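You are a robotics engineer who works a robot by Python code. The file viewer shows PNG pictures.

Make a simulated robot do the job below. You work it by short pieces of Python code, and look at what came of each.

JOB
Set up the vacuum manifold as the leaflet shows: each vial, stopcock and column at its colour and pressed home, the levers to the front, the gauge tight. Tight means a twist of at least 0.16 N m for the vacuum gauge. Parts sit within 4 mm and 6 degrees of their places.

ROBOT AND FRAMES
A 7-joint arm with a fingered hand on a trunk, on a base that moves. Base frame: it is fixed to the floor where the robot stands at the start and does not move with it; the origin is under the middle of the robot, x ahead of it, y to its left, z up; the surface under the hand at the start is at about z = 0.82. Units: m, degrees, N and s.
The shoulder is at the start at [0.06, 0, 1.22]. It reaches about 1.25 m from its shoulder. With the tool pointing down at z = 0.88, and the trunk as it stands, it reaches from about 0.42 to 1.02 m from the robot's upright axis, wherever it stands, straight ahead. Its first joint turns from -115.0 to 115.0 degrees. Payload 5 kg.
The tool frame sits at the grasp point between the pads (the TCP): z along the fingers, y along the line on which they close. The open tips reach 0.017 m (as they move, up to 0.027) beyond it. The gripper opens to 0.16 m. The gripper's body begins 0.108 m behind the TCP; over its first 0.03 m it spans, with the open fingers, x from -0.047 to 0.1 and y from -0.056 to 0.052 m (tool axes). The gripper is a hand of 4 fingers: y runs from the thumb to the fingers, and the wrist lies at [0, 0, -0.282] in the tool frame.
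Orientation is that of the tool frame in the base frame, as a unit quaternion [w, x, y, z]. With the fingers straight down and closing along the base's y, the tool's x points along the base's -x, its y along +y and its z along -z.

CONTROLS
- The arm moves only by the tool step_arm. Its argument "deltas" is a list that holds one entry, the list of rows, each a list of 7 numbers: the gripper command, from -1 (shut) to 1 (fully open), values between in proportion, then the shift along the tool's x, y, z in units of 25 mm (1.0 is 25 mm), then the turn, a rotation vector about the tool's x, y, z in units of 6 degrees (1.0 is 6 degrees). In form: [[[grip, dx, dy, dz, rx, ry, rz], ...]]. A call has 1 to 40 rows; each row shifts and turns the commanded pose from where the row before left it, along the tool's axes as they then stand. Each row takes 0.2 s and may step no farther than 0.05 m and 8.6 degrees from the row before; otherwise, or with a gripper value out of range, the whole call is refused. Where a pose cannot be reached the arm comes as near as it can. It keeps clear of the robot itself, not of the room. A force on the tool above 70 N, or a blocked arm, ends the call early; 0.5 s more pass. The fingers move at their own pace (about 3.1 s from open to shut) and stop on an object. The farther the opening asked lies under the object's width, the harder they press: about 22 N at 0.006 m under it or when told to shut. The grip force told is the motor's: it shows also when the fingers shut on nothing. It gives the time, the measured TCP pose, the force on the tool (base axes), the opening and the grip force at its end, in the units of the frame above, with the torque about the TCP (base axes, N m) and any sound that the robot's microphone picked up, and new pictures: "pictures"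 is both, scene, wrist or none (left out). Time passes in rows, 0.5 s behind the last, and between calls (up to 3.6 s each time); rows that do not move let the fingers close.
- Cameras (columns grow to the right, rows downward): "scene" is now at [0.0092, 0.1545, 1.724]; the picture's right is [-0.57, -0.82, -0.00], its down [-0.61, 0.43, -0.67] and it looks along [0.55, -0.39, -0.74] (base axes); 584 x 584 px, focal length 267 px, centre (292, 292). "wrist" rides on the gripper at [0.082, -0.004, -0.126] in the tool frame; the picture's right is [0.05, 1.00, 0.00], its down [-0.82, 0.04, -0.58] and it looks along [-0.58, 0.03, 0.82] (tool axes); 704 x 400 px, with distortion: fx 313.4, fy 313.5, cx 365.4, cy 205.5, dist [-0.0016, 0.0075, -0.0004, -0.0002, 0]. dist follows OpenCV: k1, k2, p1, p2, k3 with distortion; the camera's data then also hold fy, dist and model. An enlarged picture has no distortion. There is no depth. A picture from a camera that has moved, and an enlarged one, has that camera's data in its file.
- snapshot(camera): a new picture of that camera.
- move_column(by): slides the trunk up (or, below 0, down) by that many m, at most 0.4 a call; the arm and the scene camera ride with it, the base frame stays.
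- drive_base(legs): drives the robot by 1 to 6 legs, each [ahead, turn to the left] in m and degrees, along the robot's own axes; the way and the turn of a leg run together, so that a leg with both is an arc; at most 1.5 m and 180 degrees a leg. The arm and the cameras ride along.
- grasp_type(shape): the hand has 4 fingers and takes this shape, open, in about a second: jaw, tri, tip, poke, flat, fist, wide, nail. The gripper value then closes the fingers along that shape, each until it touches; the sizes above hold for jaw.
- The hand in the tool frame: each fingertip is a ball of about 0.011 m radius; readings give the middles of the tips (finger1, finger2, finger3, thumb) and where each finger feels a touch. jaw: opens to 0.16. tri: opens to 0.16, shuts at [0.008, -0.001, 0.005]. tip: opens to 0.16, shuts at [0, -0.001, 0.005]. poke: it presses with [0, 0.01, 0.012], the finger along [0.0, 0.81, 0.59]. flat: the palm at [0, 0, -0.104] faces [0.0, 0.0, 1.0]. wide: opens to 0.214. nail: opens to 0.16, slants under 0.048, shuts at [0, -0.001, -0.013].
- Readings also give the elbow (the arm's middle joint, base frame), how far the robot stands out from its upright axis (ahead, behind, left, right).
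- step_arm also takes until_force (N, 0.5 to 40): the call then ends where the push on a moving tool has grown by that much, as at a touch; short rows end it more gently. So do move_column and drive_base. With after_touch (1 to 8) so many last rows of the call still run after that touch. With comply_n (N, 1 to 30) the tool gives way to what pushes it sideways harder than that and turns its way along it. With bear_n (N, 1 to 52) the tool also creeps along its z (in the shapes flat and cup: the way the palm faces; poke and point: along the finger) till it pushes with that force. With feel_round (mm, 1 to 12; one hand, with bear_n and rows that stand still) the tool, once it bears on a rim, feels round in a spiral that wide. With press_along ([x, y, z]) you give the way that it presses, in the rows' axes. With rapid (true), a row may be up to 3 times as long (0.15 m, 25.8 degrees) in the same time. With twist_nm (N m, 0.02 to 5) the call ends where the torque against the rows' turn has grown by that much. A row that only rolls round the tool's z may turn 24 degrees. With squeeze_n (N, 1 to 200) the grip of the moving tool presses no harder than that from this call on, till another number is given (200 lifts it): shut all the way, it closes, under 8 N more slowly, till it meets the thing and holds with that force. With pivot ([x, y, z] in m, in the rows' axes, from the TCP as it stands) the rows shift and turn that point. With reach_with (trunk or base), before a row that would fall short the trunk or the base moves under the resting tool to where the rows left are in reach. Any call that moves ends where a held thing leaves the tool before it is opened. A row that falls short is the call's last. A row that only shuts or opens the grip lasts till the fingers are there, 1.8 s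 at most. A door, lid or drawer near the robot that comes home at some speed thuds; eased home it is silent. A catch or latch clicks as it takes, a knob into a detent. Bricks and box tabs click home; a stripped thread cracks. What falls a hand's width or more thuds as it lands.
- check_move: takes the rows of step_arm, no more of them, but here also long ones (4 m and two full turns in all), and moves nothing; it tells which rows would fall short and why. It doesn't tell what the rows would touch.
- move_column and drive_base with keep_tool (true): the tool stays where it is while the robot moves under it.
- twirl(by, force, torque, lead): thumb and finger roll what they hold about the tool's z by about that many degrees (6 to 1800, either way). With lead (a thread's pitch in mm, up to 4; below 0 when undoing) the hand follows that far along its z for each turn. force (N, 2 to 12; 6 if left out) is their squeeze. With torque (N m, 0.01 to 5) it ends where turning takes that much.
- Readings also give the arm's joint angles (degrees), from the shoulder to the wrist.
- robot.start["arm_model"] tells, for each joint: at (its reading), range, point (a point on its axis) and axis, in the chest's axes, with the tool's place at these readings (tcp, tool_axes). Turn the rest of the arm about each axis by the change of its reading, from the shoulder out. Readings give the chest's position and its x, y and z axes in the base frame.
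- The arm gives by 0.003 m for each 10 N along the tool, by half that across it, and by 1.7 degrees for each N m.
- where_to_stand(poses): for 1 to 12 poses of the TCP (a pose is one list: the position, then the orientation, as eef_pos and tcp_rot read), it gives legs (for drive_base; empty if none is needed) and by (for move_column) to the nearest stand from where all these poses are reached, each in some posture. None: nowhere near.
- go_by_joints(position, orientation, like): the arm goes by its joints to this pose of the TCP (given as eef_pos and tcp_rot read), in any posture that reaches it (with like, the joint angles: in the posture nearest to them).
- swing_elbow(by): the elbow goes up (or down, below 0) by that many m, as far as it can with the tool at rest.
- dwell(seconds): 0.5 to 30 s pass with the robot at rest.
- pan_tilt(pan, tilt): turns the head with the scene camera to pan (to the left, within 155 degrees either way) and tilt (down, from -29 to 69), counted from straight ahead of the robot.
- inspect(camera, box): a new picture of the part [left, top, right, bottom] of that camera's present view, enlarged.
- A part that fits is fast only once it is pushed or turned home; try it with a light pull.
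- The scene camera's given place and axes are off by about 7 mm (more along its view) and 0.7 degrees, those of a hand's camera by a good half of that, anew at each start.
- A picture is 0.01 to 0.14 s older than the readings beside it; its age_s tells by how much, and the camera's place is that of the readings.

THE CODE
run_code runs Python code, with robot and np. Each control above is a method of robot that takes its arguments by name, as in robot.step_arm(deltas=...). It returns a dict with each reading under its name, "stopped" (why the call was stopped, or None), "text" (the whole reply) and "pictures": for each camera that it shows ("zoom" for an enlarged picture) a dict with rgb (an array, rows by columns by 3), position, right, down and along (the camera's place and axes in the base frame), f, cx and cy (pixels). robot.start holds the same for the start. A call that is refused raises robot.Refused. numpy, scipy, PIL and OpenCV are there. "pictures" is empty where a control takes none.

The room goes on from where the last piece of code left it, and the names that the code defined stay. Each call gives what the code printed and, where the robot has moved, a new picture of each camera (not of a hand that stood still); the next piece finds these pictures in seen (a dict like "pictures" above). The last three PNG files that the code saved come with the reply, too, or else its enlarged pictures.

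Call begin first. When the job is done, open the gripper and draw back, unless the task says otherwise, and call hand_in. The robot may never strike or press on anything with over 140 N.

Request:
begin()

```text
The code runs in /workdir/runs/start0.
time_s: 0.0
eef_pos: [0.3539, -0.5711, 1.1567]
tcp_rot: [0.001, 0.0, 1.0, 0.0]
force: [0.7, -0.9, -0.3]
wrist_torque: [-0.01, 0.02, -0.03]
opening: 0.1597
finger_force: 0.1
shape: jaw
fingertips: [[0.0305, 0.0896, 0.0069], [0.0002, 0.09, 0.0074], [-0.0307, 0.0901, 0.0075], [0.0004, -0.0916, 0.0041]]
joint angles: [88.2, 26.4, 33.3, 101.0, -16.8, 57.6, -138.6]
elbow: [0.0922, -0.2527, 1.6509]
trunk travel left (down, up): [-0.575, 0.415]
robot x, y, heading: [-0.0015, -0.0004, -0.2]
stands out: [0.421, 0.31, 0.35, 0.678]
chest position: [-0.0009, 0.0015, 1.2197]
chest axes: [[1.0, 0.0, 0.0], [0.0, 1.0, 0.0002], [0.0, -0.0002, 1.0]]
head pan, tilt: [-35.0, 47.8]
at 0 s; pictures: scene, wrist
```

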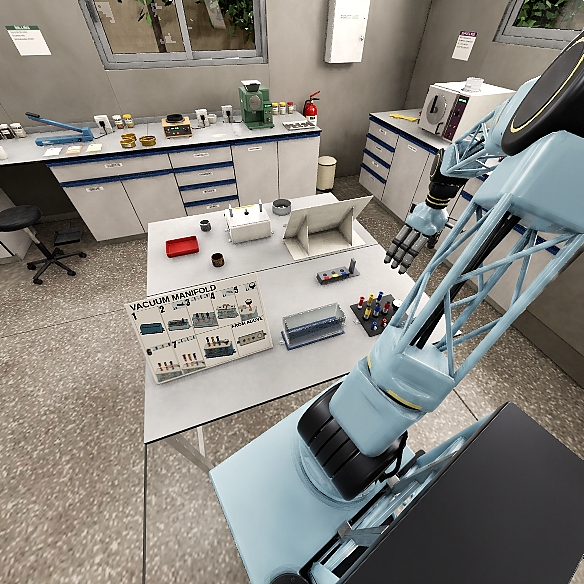

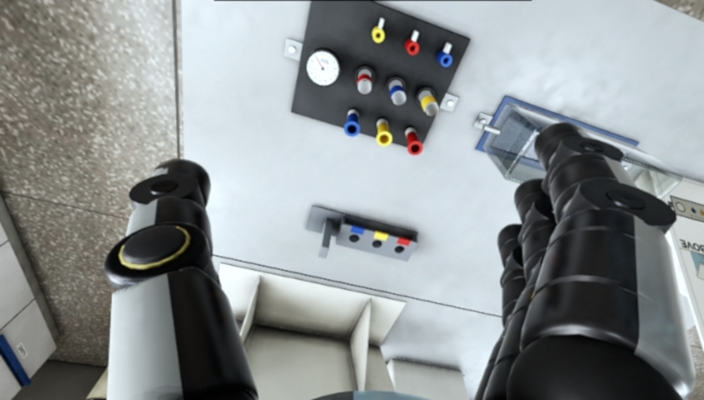

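```python
from PIL import Image
import cv2
print(robot.start.keys())
print(robot.start['arm_model'])
r=robot.inspect(camera='scene',box=[120,265,280,390])
print(r.keys())
z=r['pictures']['zoom']; print({k:v for k,v in z.items() if k!='rgb'}, z['rgb'].shape)
Image.fromarray(z['rgb']).save('a.png')
r=robot.inspect(camera='scene',box=[270,245,410,360])
Image.fromarray(r['pictures']['zoom']['rgb']).save('b.png')
r=robot.inspect(camera='wrist',box=[270,0,480,170])
Image.fromarray(r['pictures']['zoom']['rgb']).save('c.png')
```

```text
dict_keys(['stopped', 'text', 'time_s', 'eef_pos', 'tcp_rot', 'force', 'wrist_torque', 'opening', 'finger_force', 'shape', 'fingertips', 'joint angles', 'elbow', 'trunk travel left (down, up)', 'robot x, y, heading', 'stands out', 'chest position', 'chest axes', 'head pan, tilt', 'pictures', 'arm_model'])
{'at': [88.22, 26.4, 33.28, 101.0, -16.84, 57.6, -138.57], 'range': [[-112.0, 112.0], [-18.0, 155.0], [-147.0, 147.0], [2.0, 147.0], [-164.0, 164.0], [-115.0, 115.0], [-172.0, 172.0]], 'point': [[0.06, 0.0002, -0.0999], [0.06, 0.0002, 0.0001], [0.062, -0.0663, 0.1342], [0.0916, -0.2532, 0.4312], [0.1792, -0.3714, 0.3872], [0.3543, -0.5698, 0.2193], [0.3543, -0.5699, 0.1493]], 'axis': [[0.0, -0.0002, -1.0], [0.9995, 0.0311, 0.0], [0.0138, -0.4442, 0.8958], [0.8203, 0.5174, 0.2439], [0.5587, -0.6333, -0.5356], [0.7496, 0.6619, -0.0008], [-0.0004, -0.0007, -1.0]], 'slides': [False, False, False, False, False, False, False], 'tcp': [0.3542, -0.57, -0.0624], 'tool_axes': [[-1.0, -0.0003, 0.0004], [-0.0003, 1.0, -0.0007], [-0.0004, -0.0007, -1.0]]}
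dict_keys(['stopped', 'text', '3.65 times; it has an f, cx and cy of its own', 'pictures'])
{'position': array([0.0092, 0.1545, 1.724 ]), 'right': array([-5.742e-01, -8.187e-01, -1.000e-04]), 'down': array([-0.6068,  0.4257, -0.6712]), 'along': array([ 0.5496, -0.3853, -0.7413]), 'f': 973.6, 'cx': 627.8, 'cy': 162.4, 'age_s': 0.046} (584, 584, 3)
at 0 s; pictures: a.png, b.png, c.png
```

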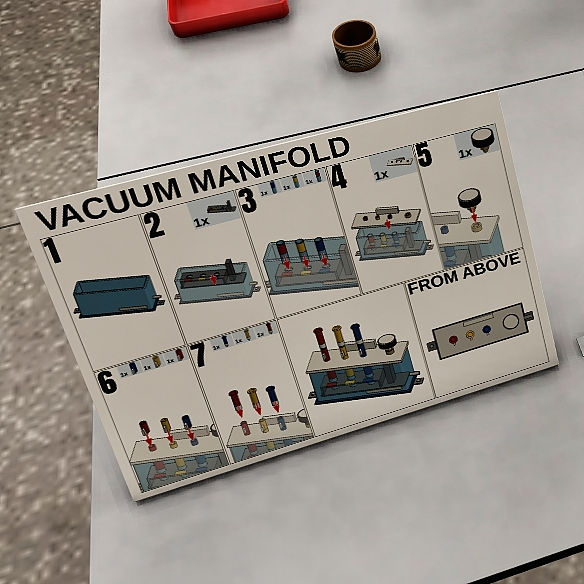

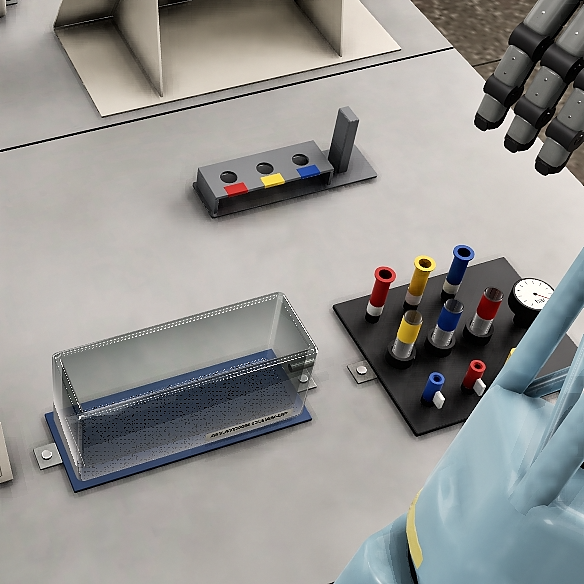

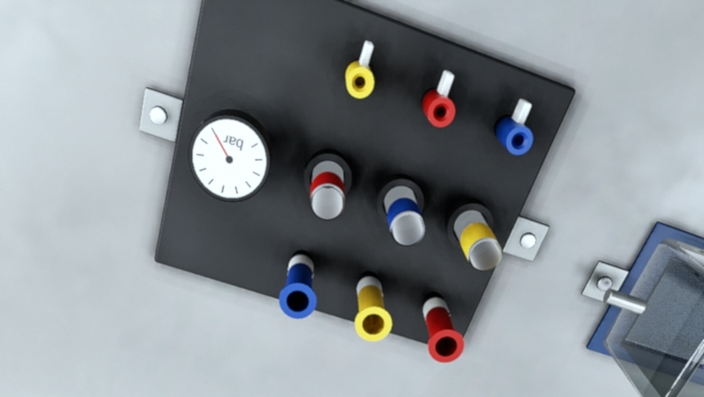

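```python
def zs(cam,box,name,scale=1):
    r=robot.inspect(camera=cam,box=box)
    z=r['pictures']['zoom']
    im=Image.fromarray(z['rgb'])
    if scale!=1: im=im.resize((int(im.width*scale),int(im.height*scale)),Image.LANCZOS)
    im.save(name); return z
zs('scene',[125,295,205,375],'a.png',2)
zs('scene',[185,270,275,360],'b.png',2)
zs('scene',[140,335,200,390],'c.png',2)
```

```text
at 0 s; pictures: a.png, b.png, c.png
```

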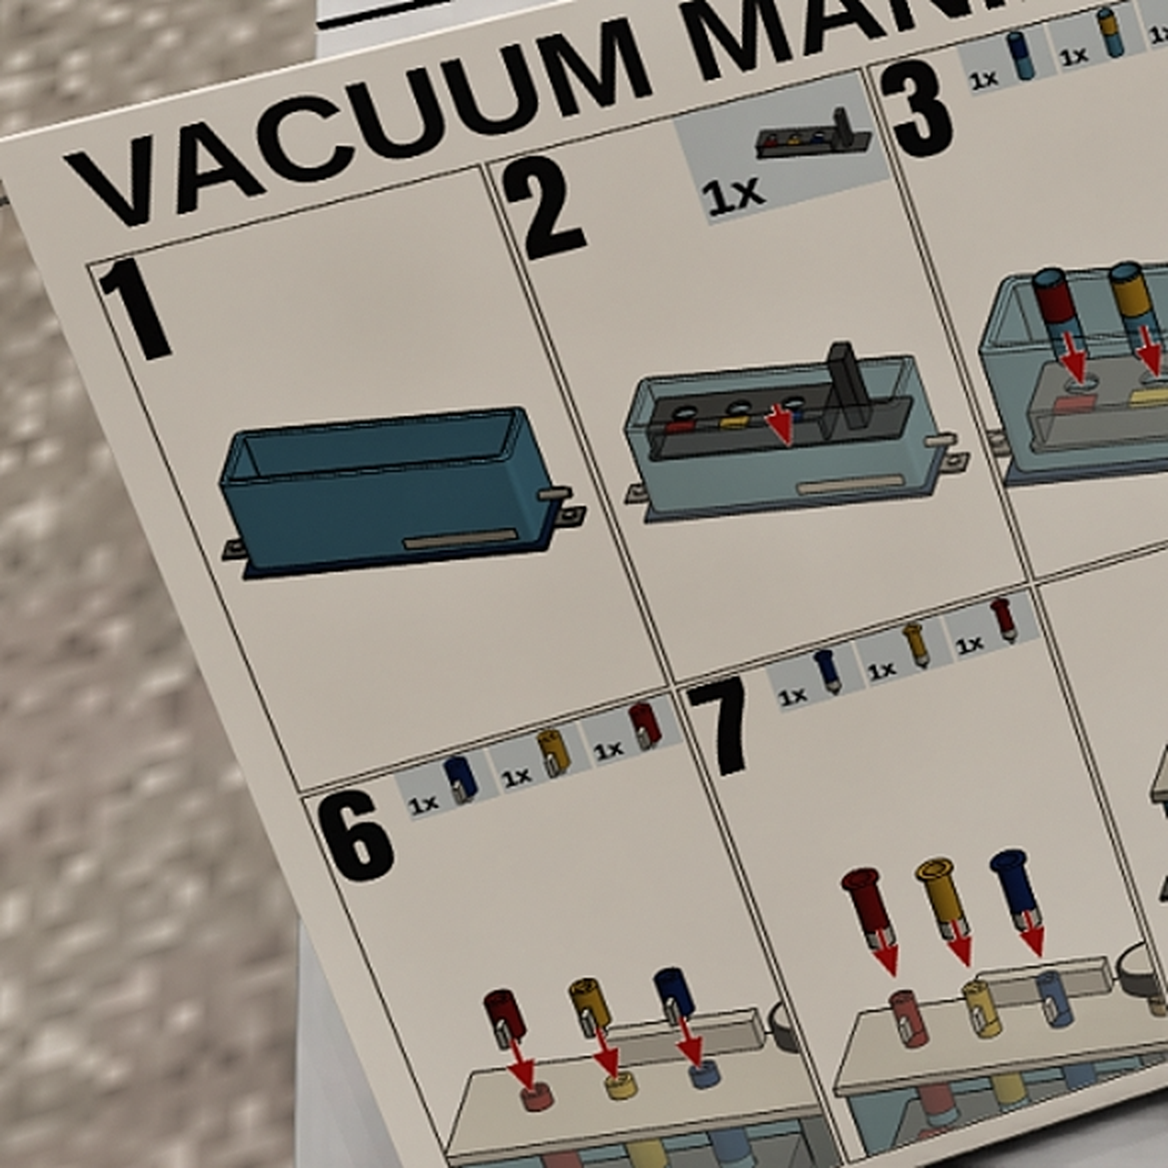

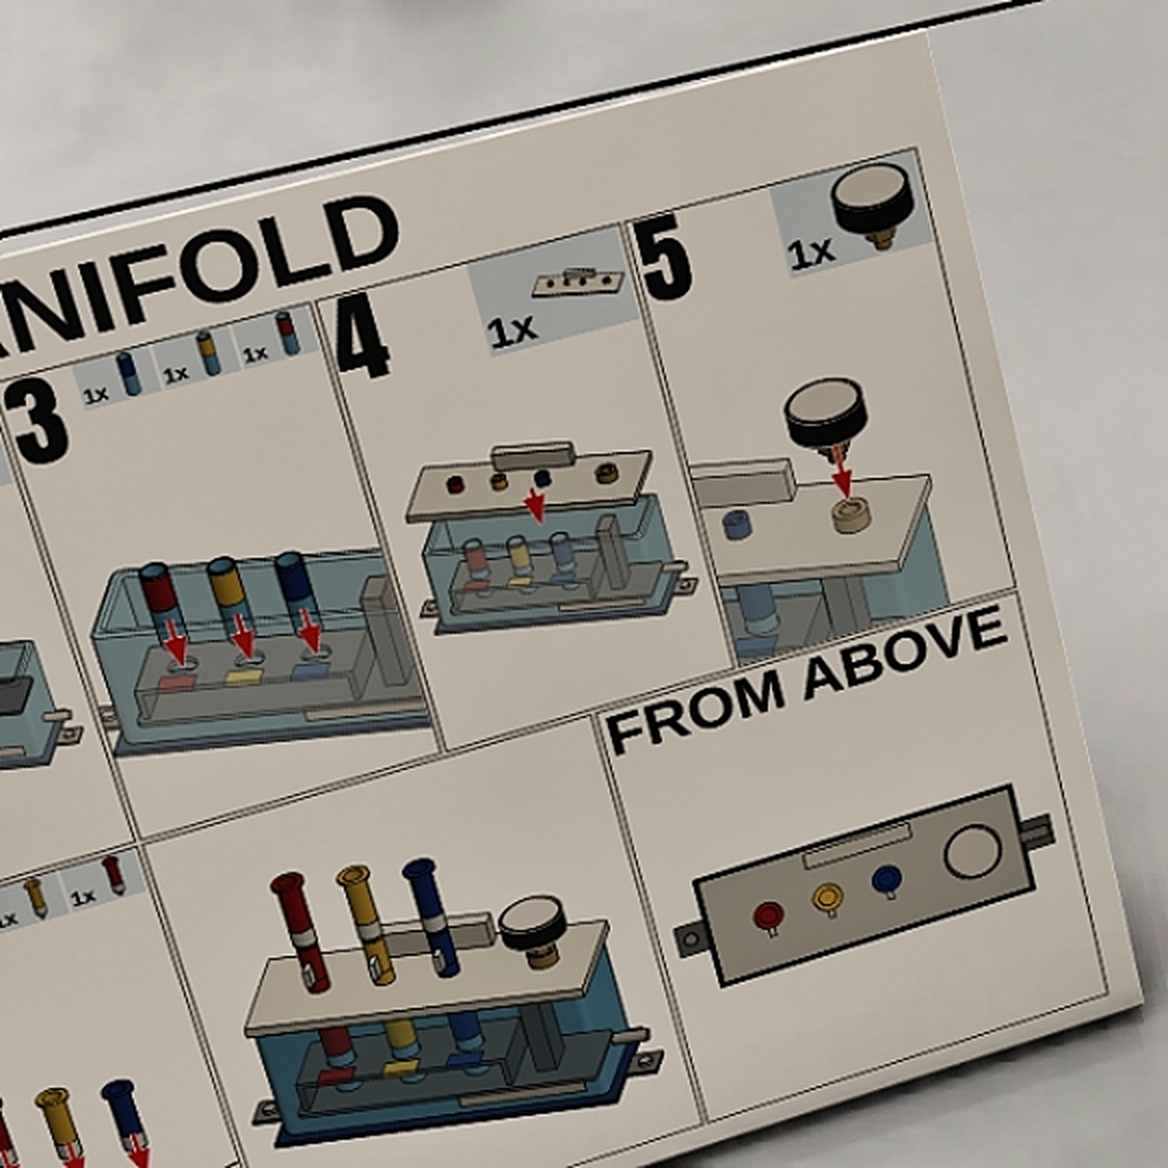

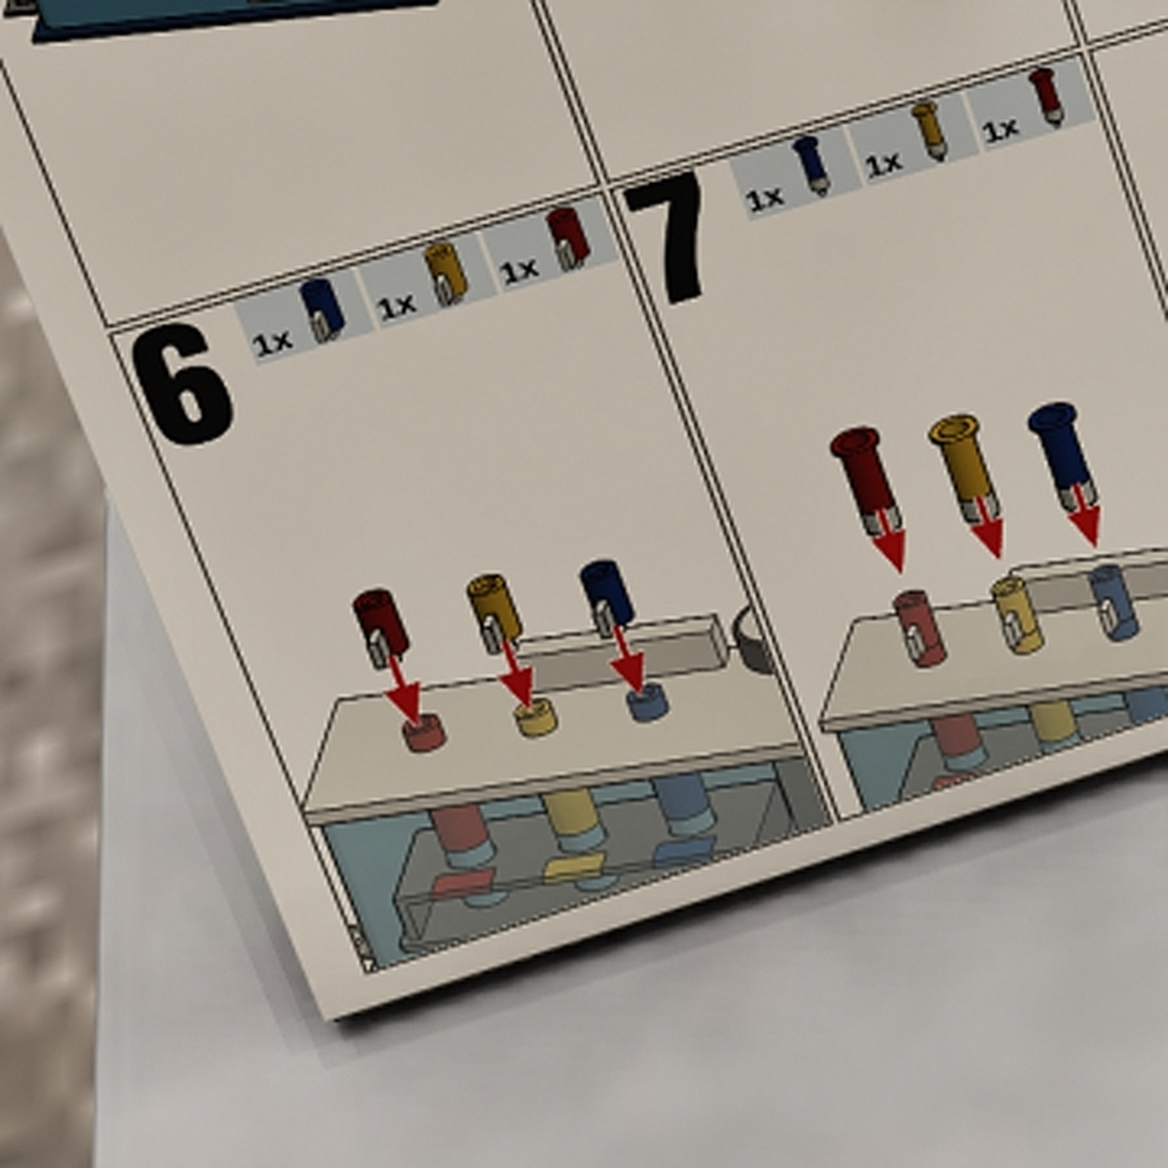

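```python
zs('scene',[150,170,390,290],'a.png',2)
zs('scene',[215,190,305,260],'b.png',2)
zs('scene',[340,230,480,370],'c.png',2)
```

```text
at 0 s; pictures: a.png, b.png, c.png
```

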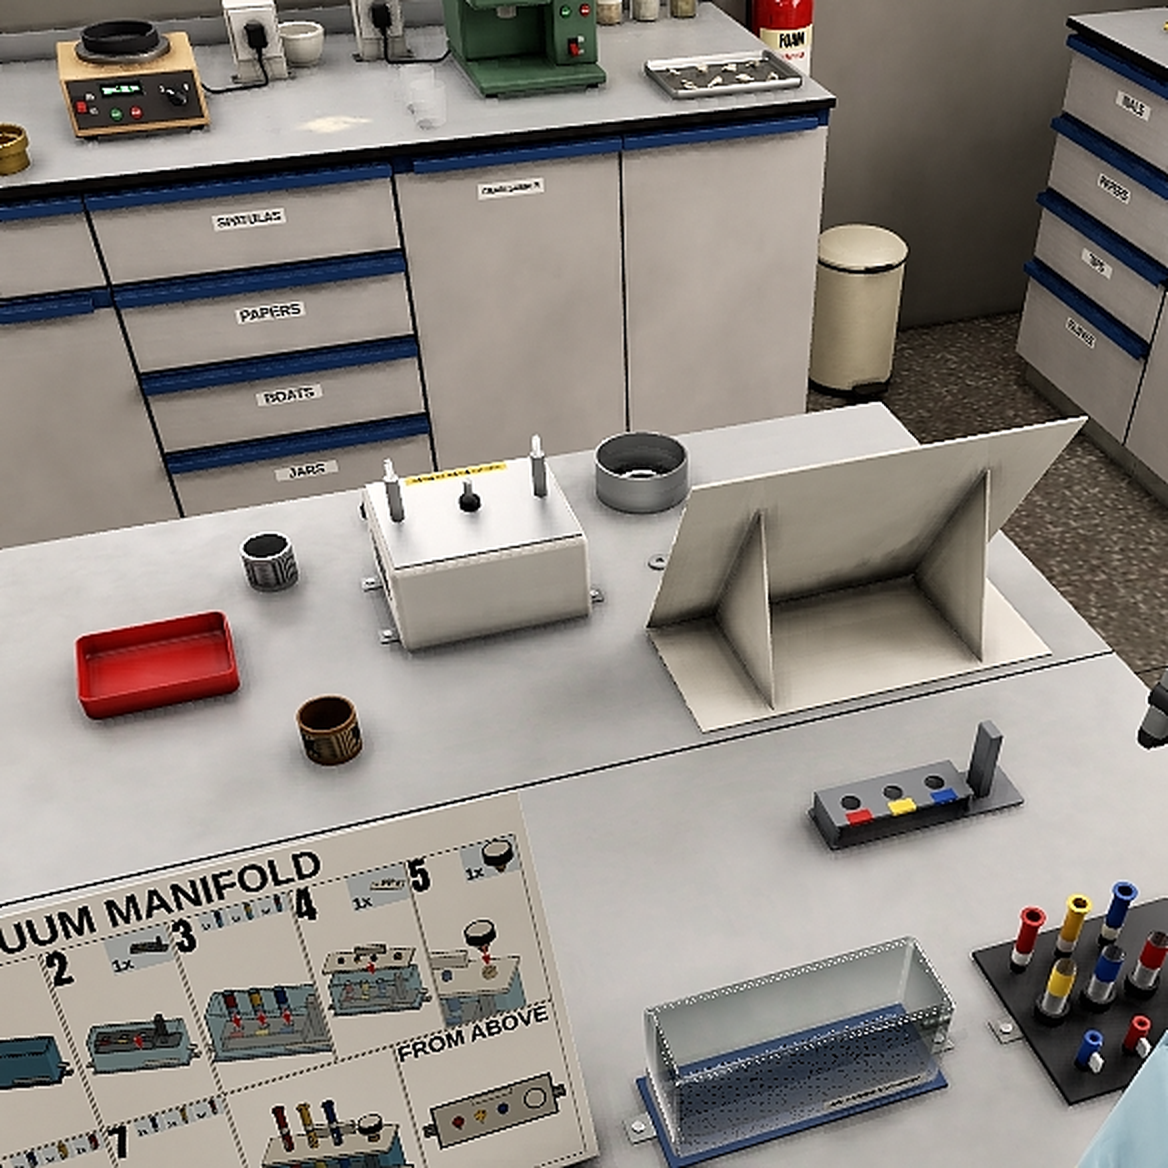

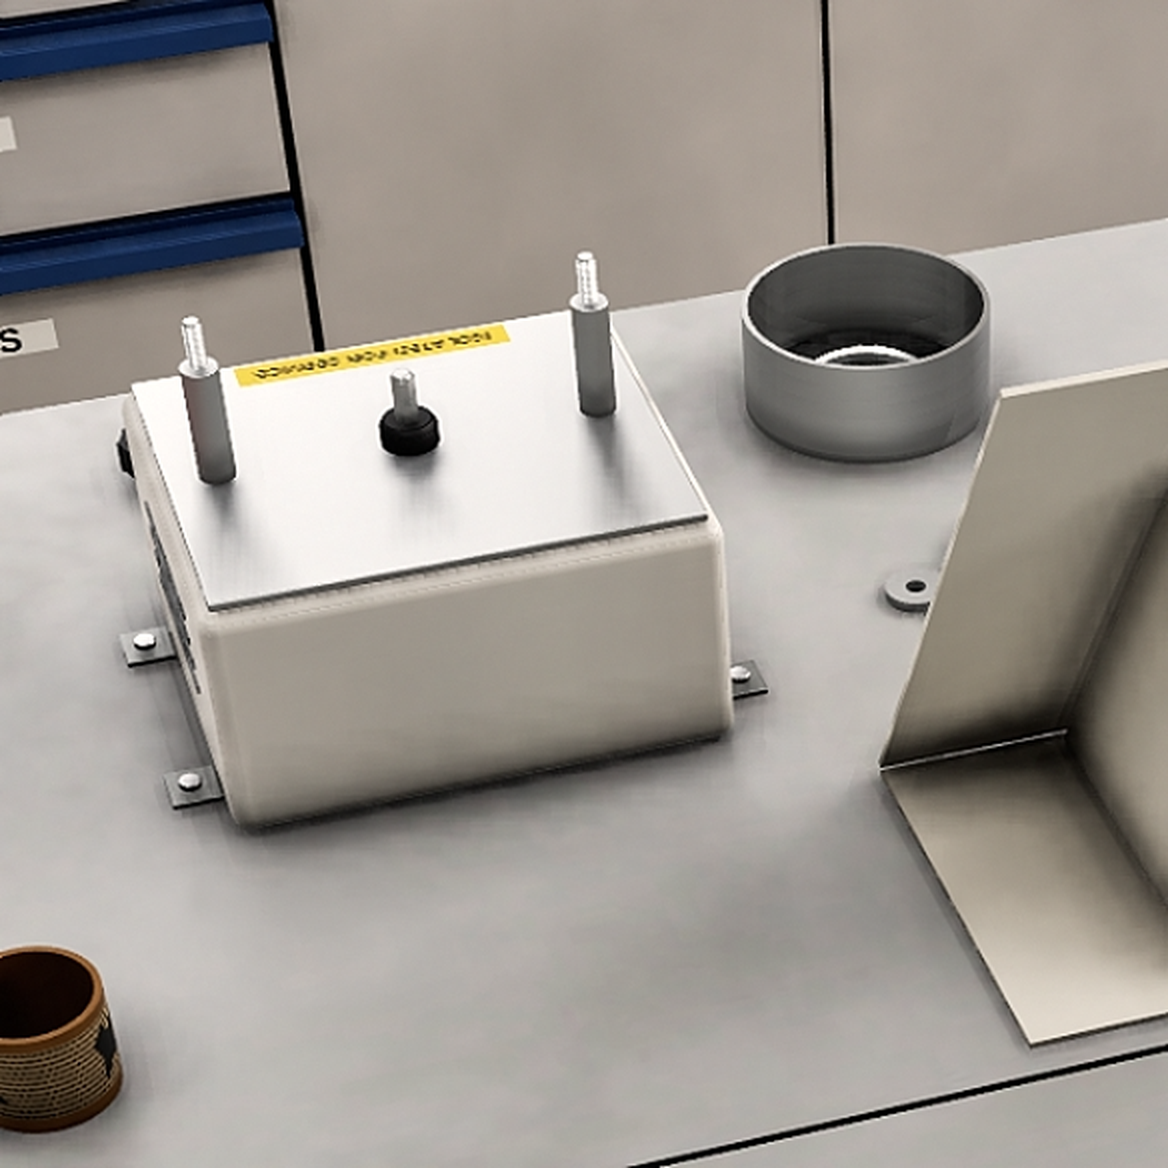

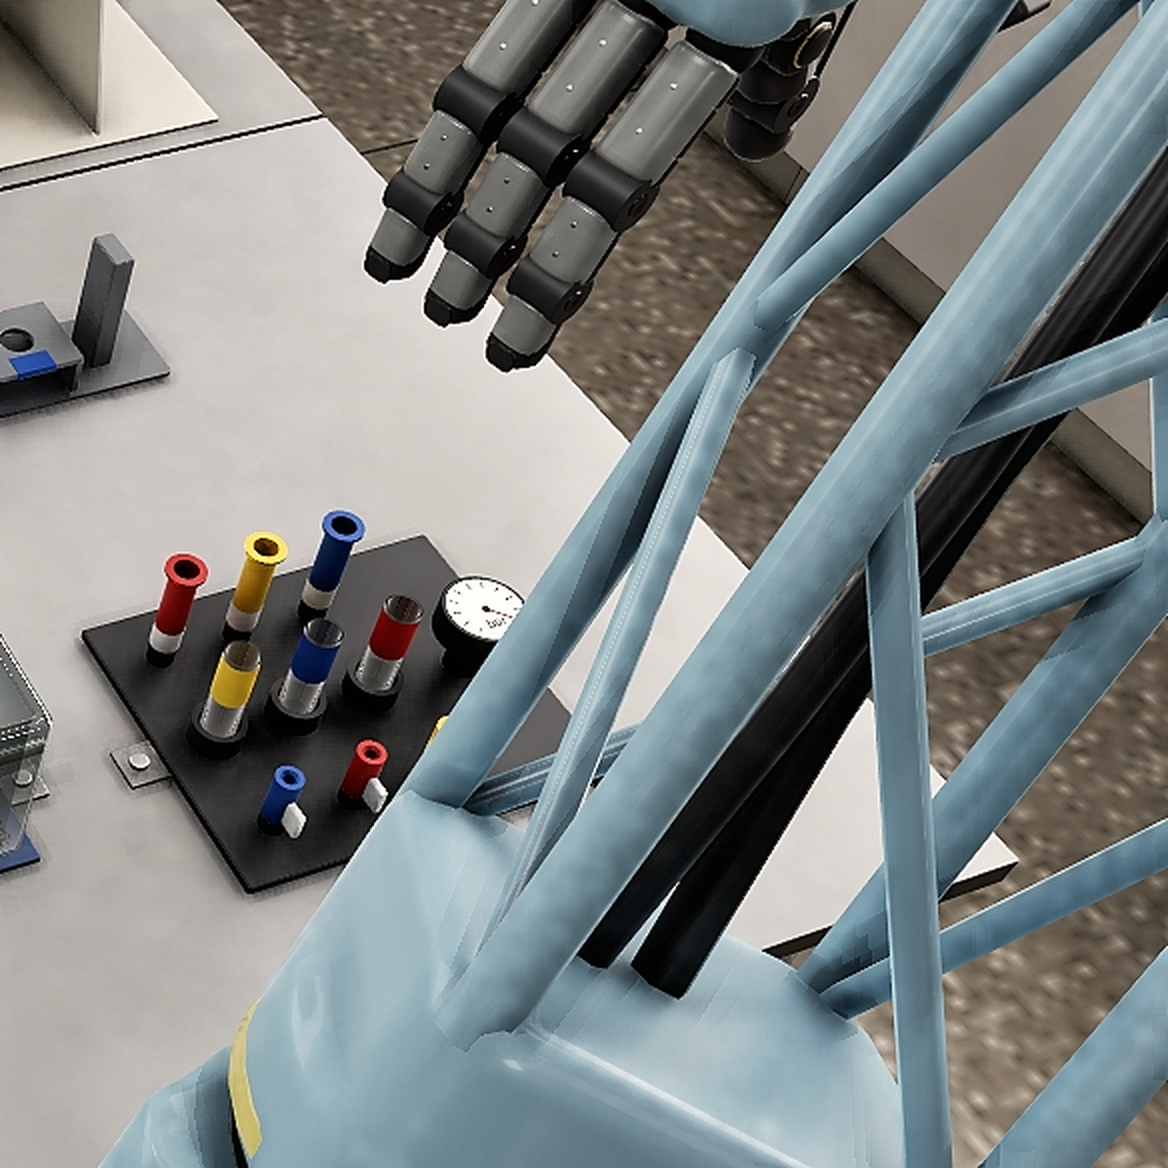

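```python
from scipy.spatial.transform import Rotation as Rot
np.set_printoptions(precision=4,suppress=True,linewidth=150)
def q2R(q): return Rot.from_quat([q[1],q[2],q[3],q[0]]).as_matrix()
def R2q(R):
    q=Rot.from_matrix(R).as_quat(); return [q[3],q[0],q[1],q[2]]
def ray(p,u,v):
    fy=p.get('fy',p['f'])
    x=(u-p['cx'])/p['f']; y=(v-p['cy'])/fy
    if 'dist' in p and p['dist'] is not None:
        K=np.array([[p['f'],0,p['cx']],[0,fy,p['cy']],[0,0,1.]])
        x,y=cv2.undistortPoints(np.array([[[u,v]]],float),K,np.array(p['dist'],float))[0,0]
    d=x*np.array(p['right'])+y*np.array(p['down'])+np.array(p['along'])
    return np.array(p['position']),d/np.linalg.norm(d)
def onz(p,u,v,z):
    o,d=ray(p,u,v); return o+d*(z-o[2])/d[2]
def proj(p,X):
    X=np.atleast_2d(X)-p['position']
    z=X@p['along']; x=X@p['right']/z; y=X@p['down']/z
    return np.c_[x*p['f']+p['cx'],y*p.get('fy',p['f'])+p['cy']]
S0=robot.start['pictures']['scene'];W0=robot.start['pictures']['wrist']
print({k:v for k,v in W0.items() if k!='rgb'})
for n,(u,v) in dict(tabFL=(145,443),tabFR=(462,334),tabBR=(378,244),chFL=(288,350),chFR=(345,332),chBL=(281,332),rackFL=(321,285),rackFR=(360,275),trayBL=(350,306),trayFL=(370,337),leafL=(157,384),leafR=(273,347)).items():
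    print(n,onz(S0,u,v,0.82))
for n,(u,v) in dict(trayBL=(410,150),trayFL=(470,38),trayBR=(291,111),rackFR=(310,205),rackBR=(305,229)).items():
    print(n,onz(W0,u,v,0.82))
import time
```

```text
{'position': array([ 0.2711, -0.575 ,  1.283 ]), 'right': array([-0.0541,  0.9985, -0.0011]), 'down': array([0.8157, 0.0447, 0.5766]), 'along': array([ 0.5758,  0.0303, -0.8169]), 'f': 313.4, 'cx': 365.4, 'cy': 205.5, 'fy': 313.5, 'dist': array([-0.0016,  0.0075, -0.0004, -0.0002,  0.    ]), 'model': 'radial', 'age_s': 0.036}
tabFL [0.4305 0.402  0.82  ]
tabFR [ 0.1032 -0.7421  0.82  ]
tabBR [ 0.6992 -0.903   0.82  ]
chFL [ 0.4435 -0.1312  0.82  ]
chFR [ 0.3791 -0.3653  0.82  ]
chBL [ 0.527  -0.1544  0.82  ]
rackFL [ 0.6376 -0.452   0.82  ]
rackFR [ 0.581  -0.6494  0.82  ]
trayBL [ 0.4666 -0.4753  0.82  ]
trayFL [ 0.3046 -0.4304  0.82  ]
leafL [0.5955 0.318  0.82  ]
leafR [ 0.4874 -0.0913  0.82  ]
trayBL [ 0.4845 -0.4921  0.82  ]
trayFL [ 0.3215 -0.4353  0.82  ]
trayBR [ 0.4314 -0.6779  0.82  ]
rackFR [ 0.6018 -0.6578  0.82  ]
rackBR [ 0.6586 -0.67    0.82  ]
at 0 s; pictures: none, as the robot has not moved
```

```python
D=np.diag([-1.,1,-1])
def Rz(a): return Rot.from_euler('z',a,degrees=True).as_matrix()
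def Rdown(yaw): return Rz(yaw)@D
ST={'r':robot.start,'grip':1.0}
def upd(r):
    if 'eef_pos' in r: ST['r']=r
    return r
def pose():
    r=ST['r']; return np.array(r['eef_pos'],float),q2R(r['tcp_rot'])
def rows_to(p0,R0,p1,R1,grip,step=0.03,astep=6.0,n=None):
    rv=Rot.from_matrix(R0.T@R1).as_rotvec()
    if n is None: n=int(max(1,np.ceil(np.linalg.norm(p1-p0)/step-1e-6),np.ceil(np.degrees(np.linalg.norm(rv))/astep-1e-6)))
    rows=[];R=R0.copy();dR=Rot.from_rotvec(rv/n).as_matrix()
    for i in range(n):
        d=R.T@((p1-p0)/n)
        rows.append([float(grip)]+list(map(float,d/0.025))+list(map(float,np.degrees(rv/n)/6)))
        R=R@dR
    return rows
def brief(r):
    p,R=np.array(r['eef_pos']),q2R(r['tcp_rot'])
    e=Rot.from_matrix(R@D).as_euler('xyz',degrees=True)
    s=f"t={r['time_s']} p={p} rpy={e.round(2)} F={r['force']} T={r['wrist_torque']} open={r['opening']} ff={r['finger_force']} stop={r['stopped']}"
    known={'stopped','text','time_s','eef_pos','tcp_rot','force','wrist_torque','opening','finger_force','shape','fingertips','joint angles','elbow','trunk travel left (down, up)','robot x, y, heading','stands out','chest position','chest axes','head pan, tilt','pictures'}
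    ex={k:v for k,v in r.items() if k not in known}
    print(s,ex if ex else '')
def step(rows,quiet=False,**kw):
    r=None
    for i in range(0,len(rows),40):
        r=upd(robot.step_arm(deltas=[rows[i:i+40]],**kw))
        if r['stopped']: break
    ST['grip']=rows[-1][0]
    if not quiet: brief(r)
    return r
def goto(p1,R1=None,grip=None,step_=0.03,astep=6.0,hold=0,quiet=False,**kw):
    p0,R0=pose()
    if R1 is None: R1=R0
    if grip is None: grip=ST['grip']
    rows=rows_to(p0,R0,np.array(p1,float),R1,grip,step_,astep)+[[grip,0,0,0,0,0,0]]*hold
    return step(rows,quiet=quiet,**kw)
def chk(p1,R1):
    p0,R0=pose()
    r=robot.check_move(deltas=[rows_to(p0,R0,np.array(p1,float),R1,1.0,0.05,8)[:40]]); print(r['text'])
chk([0.5,-0.1,1.2],Rdown(-16))
r=goto([0.5,-0.1,1.25],Rdown(-16))
print(r['text'])
```

```text
every row is in reach
fingertips at the last pose, as now bent (base frame): [[0.496, -0.004, 1.193], [0.525, -0.012, 1.193], [0.554, -0.021, 1.193], [0.475, -0.187, 1.196]]
t=3.9 p=[ 0.5024 -0.0988  1.2499] rpy=[ -0.26   0.19 -16.21] F=[0.8, 0.1, -0.6] T=[-0.01, 0.06, -0.02] open=0.1597 ff=0.1 stop=None {"joints allow a turn about the tool's z of": [280.0, -80.0]}
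time_s: 3.9
eef_pos: [0.5024, -0.0988, 1.2499]
tcp_rot: [-0.002, 0.141, 0.99, -0.002]
force: [0.8, 0.1, -0.6]
wrist_torque: [-0.01, 0.06, -0.02]
opening: 0.1597
finger_force: 0.1
shape: jaw
fingertips: [[0.0305, 0.0905, 0.0064], [0.0009, 0.0903, 0.0053], [-0.0302, 0.0898, 0.0053], [0.0004, -0.0916, 0.0041]]
joint angles: [61.2, -2.2, 47.7, 120.8, 1.6, 61.0, -88.2]
elbow: [0.0931, 0.0096, 1.7222]
joints allow a turn about the tool's z of: [280.0, -80.0]
trunk travel left (down, up): [-0.575, 0.415]
robot x, y, heading: [-0.0015, -0.0004, -0.2]
stands out: [0.57, 0.31, 0.35, 0.35]
chest position: [-0.0008, 0.0015, 1.2197]
chest axes: [[1.0, 0.0, -0.0001], [0.0, 1.0, 0.0001], [0.0001, -0.0001, 1.0]]
head pan, tilt: [-35.0, 47.8]
at 4 s; pictures: scene, wrist
```

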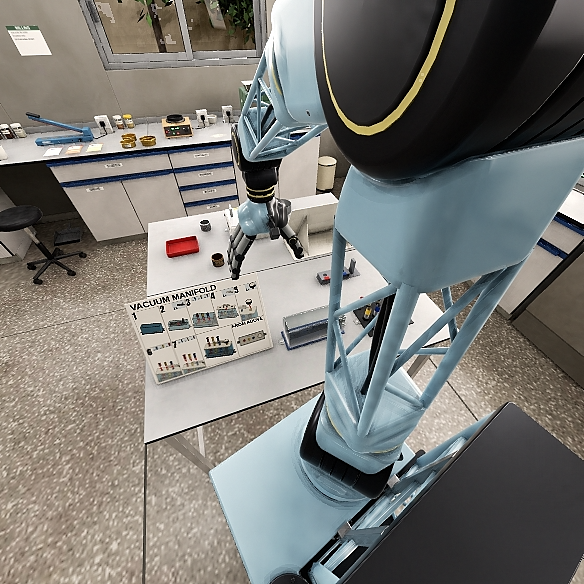

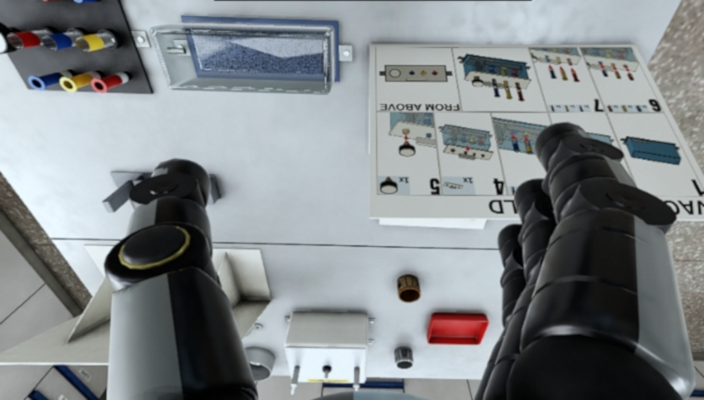

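```python
def zw(box,name,scale=1,flip=True):
    r=robot.inspect(camera='wrist',box=[int(b) for b in box])
    z=r['pictures']['zoom']
    im=Image.fromarray(z['rgb'])
    if scale!=1: im=im.resize((int(im.width*scale),int(im.height*scale)),Image.LANCZOS)
    if flip: im=im.rotate(180)
    im.save(name); return z
zw([365,35,545,130],'a.png',2)
zw([365,110,545,235],'b.png',2)
goto([0.72,-0.10,1.25],Rdown(-16))
```

```text
t=6.0 p=[ 0.7178 -0.0993  1.2499] rpy=[  0.29   0.39 -15.51] F=[0.9, 0.3, 0.5] T=[-0.02, -0.03, -0.02] open=0.1597 ff=0.0 stop=None {"joints allow a turn about the tool's z of": [260.0, -140.0]}
at 6 s; pictures: scene, wrist, a.png, b.png
```

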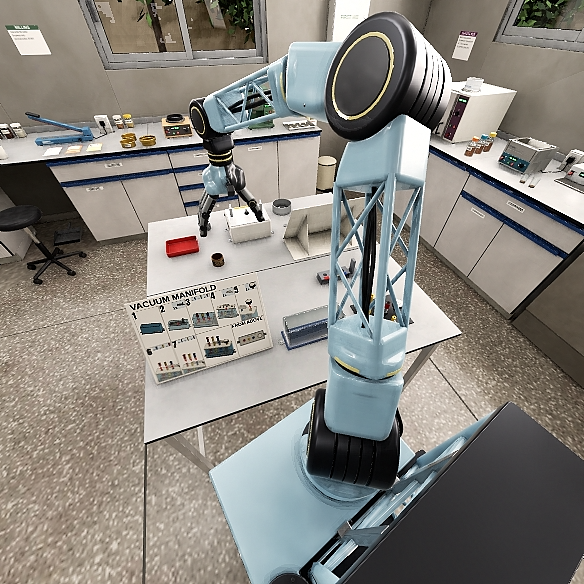

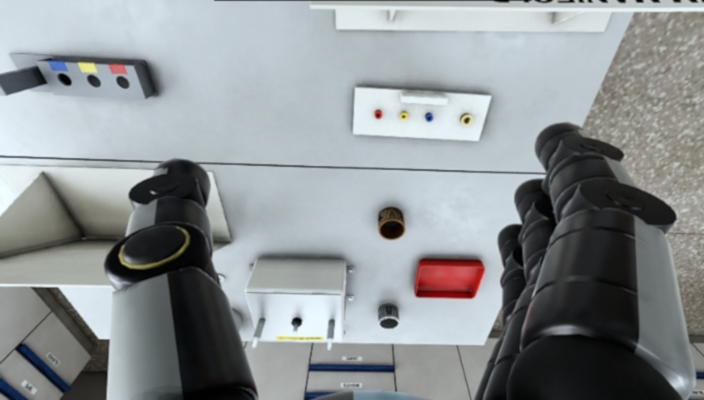

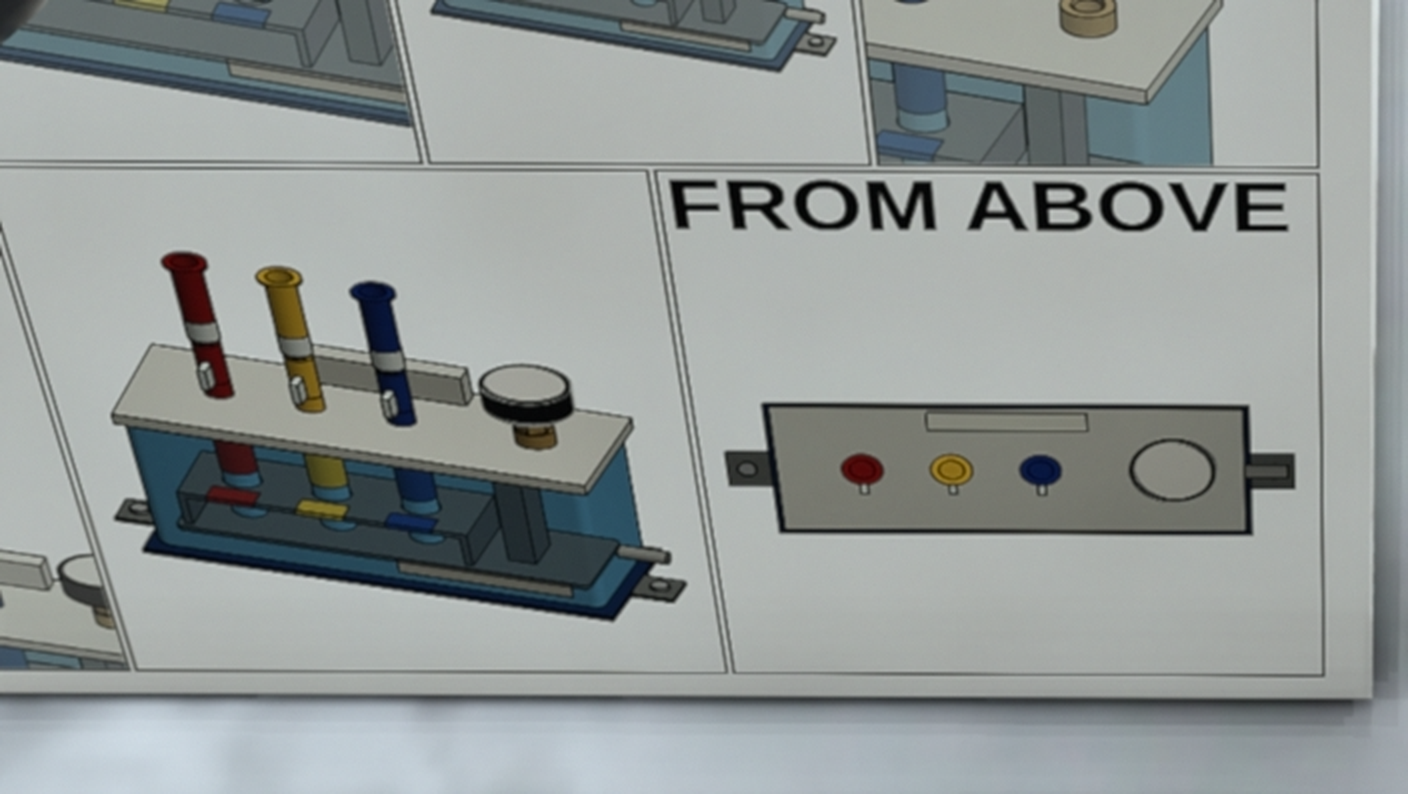

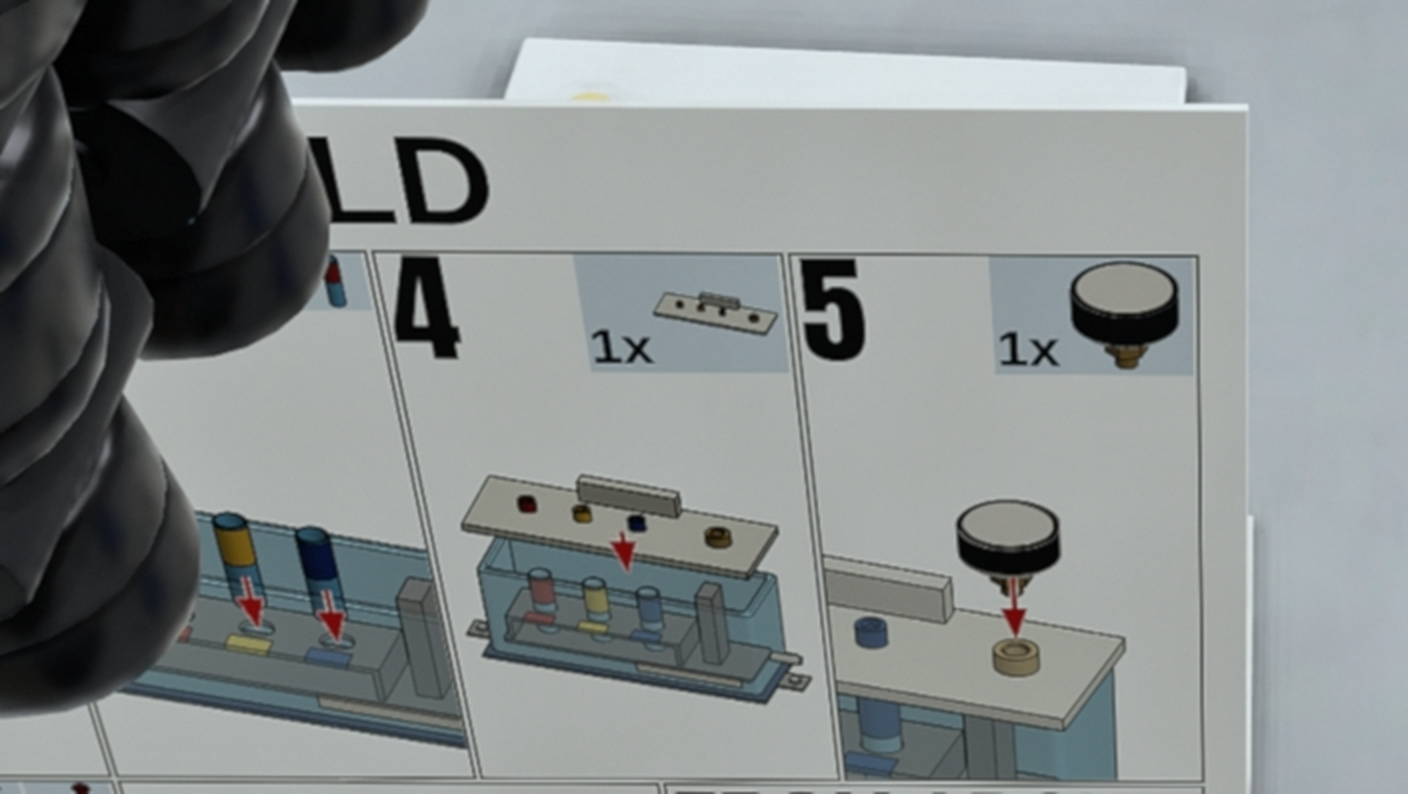

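```python
def tri(obs):
    A=np.zeros((3,3));b=np.zeros(3);rs=[]
    for p,u,v in obs:
        o,d=ray(p,u,v);M=np.eye(3)-np.outer(d,d);A+=M;b+=M@o;rs.append((o,M))
    X=np.linalg.solve(A,b)
    return X,[round(float(np.linalg.norm(M@(X-o)))*1000,2) for o,M in rs]
W2=seen['wrist']
print('leaf top R',tri([(S0,256.5,272.5),(W2,310,7)]))
for n,(u,v) in dict(a=(354,86),b=(491,95),c=(479,141),d=(353,134),lb1=(335,30),lb2=(605,31)).items(): print(n,onz(W2,u,v,0.83))
z=zw([335,60,510,160],'a.png',2)
z=zw([0,25,175,125],'b.png',2)
```

```text
leaf top R (array([ 0.6415, -0.1319,  1.0717]), [3.28, 3.28])
a [ 0.7688 -0.1289  0.83  ]
b [0.8346 0.0965 0.83  ]
c [0.9159 0.0753 0.83  ]
d [ 0.851  -0.1509  0.83  ]
lb1 [ 0.6824 -0.1376  0.83  ]
lb2 [0.775 0.266 0.83 ]
at 6 s; pictures: a.png, b.png
```

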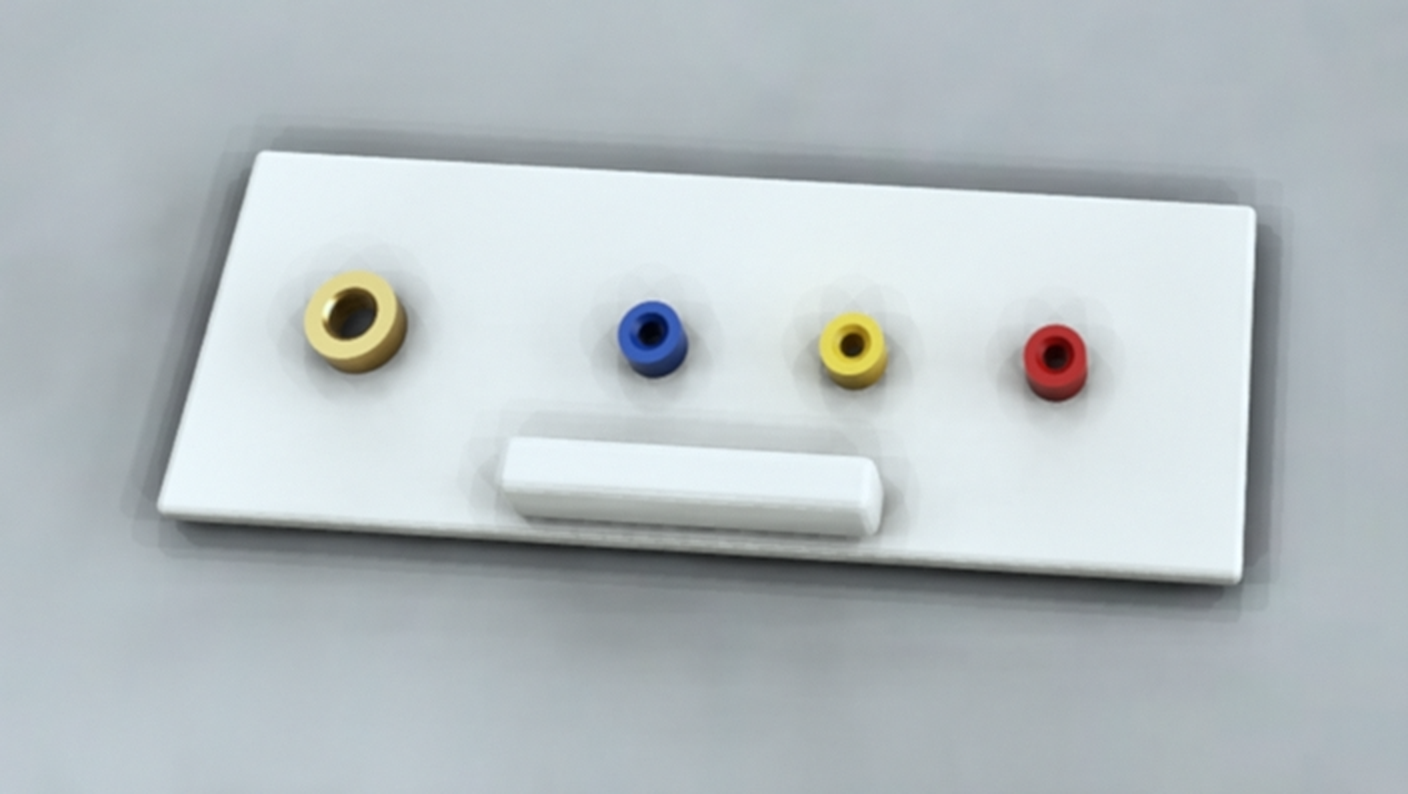

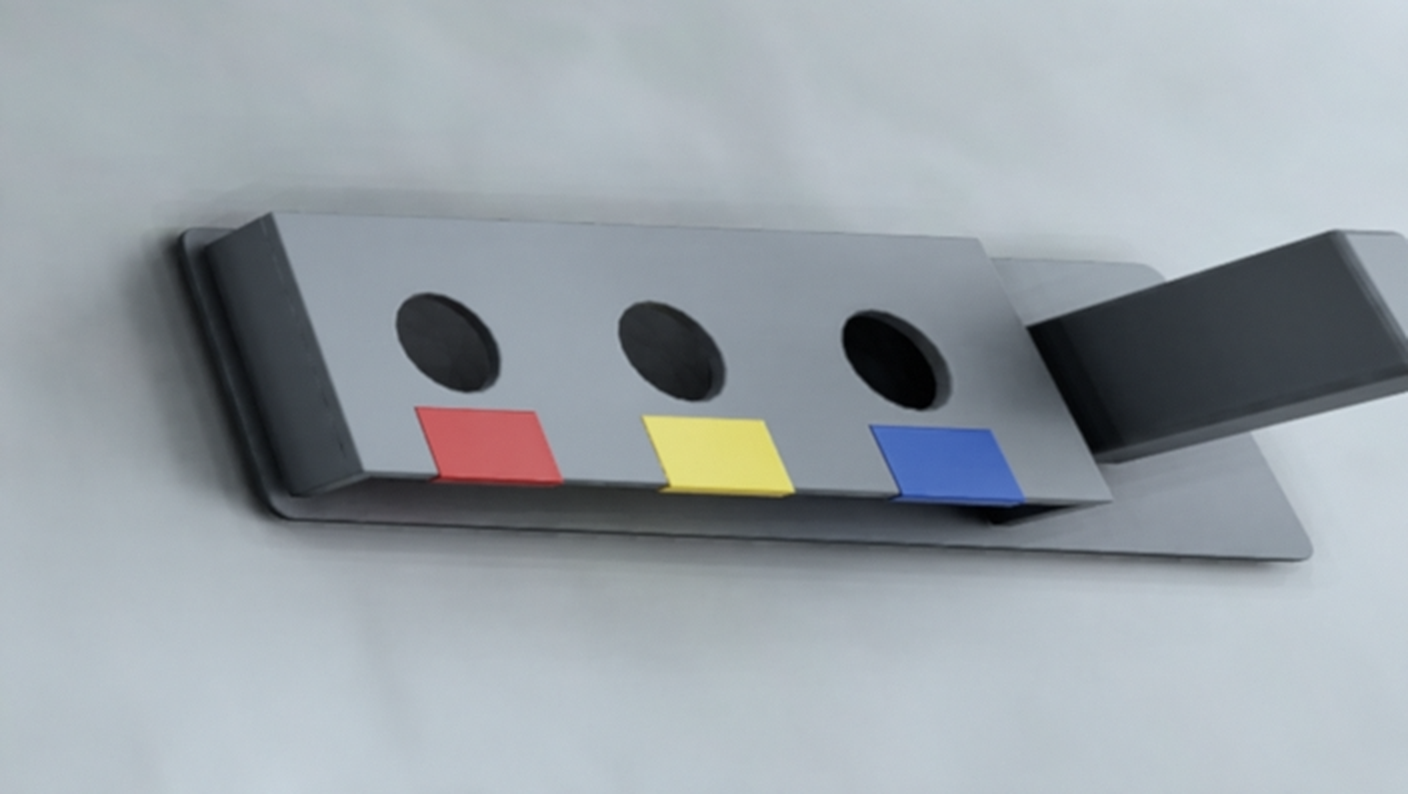

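```python
TH=-16.0
RT=Rz(TH)
def T2B(u,v,z): return RT@np.array([u,v,z],float)
def B2T(p): return RT.T@np.array(p,float)
# nominal mount from start data
p0=np.array(robot.start['eef_pos']);R0=q2R(robot.start['tcp_rot'])
print(R0.T@(W0['position']-p0), R0.T@np.c_[W0['right'],W0['down'],W0['along']])
goto([0.40,-0.50,1.25],Rdown(-16))
r=upd(robot.grasp_type(shape='tip')); print(r['text'])
r=goto([0.34,-0.56,1.05],Rdown(-16),hold=2)
print(r['joint angles'])
```

```text
[ 0.0825 -0.0039 -0.1265] [[ 0.0541 -0.8169 -0.5742]
 [ 0.9985  0.0447  0.0303]
 [ 0.001  -0.575   0.818 ]]
t=10.0 p=[ 0.3992 -0.4999  1.2514] rpy=[  0.1   -0.68 -16.44] F=[0.0, 0.9, 0.1] T=[-0.03, 0.02, -0.01] open=0.1597 ff=0.1 stop=None {"joints allow a turn about the tool's z of": [300.0, -70.0]}
time_s: 10.9
eef_pos: [0.3993, -0.4997, 1.2514]
tcp_rot: [0.005, 0.143, 0.99, -0.001]
force: [0.1, 0.6, -0.3]
wrist_torque: [0.0, 0.04, 0.01]
opening: 0.1597
finger_force: 0.1
shape: tip
fingertips: [[0.0294, 0.1221, -0.0124], [0.0009, 0.0903, 0.0053], [-0.0306, 0.1225, -0.0137], [-0.0002, -0.093, 0.0042]]
joint angles: [92.7, 19.0, 45.5, 101.1, -14.5, 65.6, -116.4]
elbow: [0.0837, -0.1923, 1.684]
trunk travel left (down, up): [-0.575, 0.415]
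robot x, y, heading: [-0.0015, -0.0004, -0.2]
stands out: [0.476, 0.31, 0.35, 0.606]
chest position: [-0.0009, 0.0015, 1.2194]
chest axes: [[1.0, 0.0, 0.0], [0.0, 1.0, 0.0001], [0.0, -0.0001, 1.0]]
head pan, tilt: [-35.0, 47.8]
t=13.2 p=[ 0.3384 -0.5581  1.0487] rpy=[ -0.36   0.07 -16.1 ] F=[0.3, 0.0, 0.0] T=[0.03, -0.01, 0.0] open=0.1597 ff=0.1 stop=None {'mean force': [0.15, -0.1, -0.49], "joints allow a turn about the tool's z of": [360.0, -70.0]}
[92.1, 33.8, 37.3, 108.3, -27.9, 47.0, -113.9]
at 13 s; pictures: scene, wrist
```

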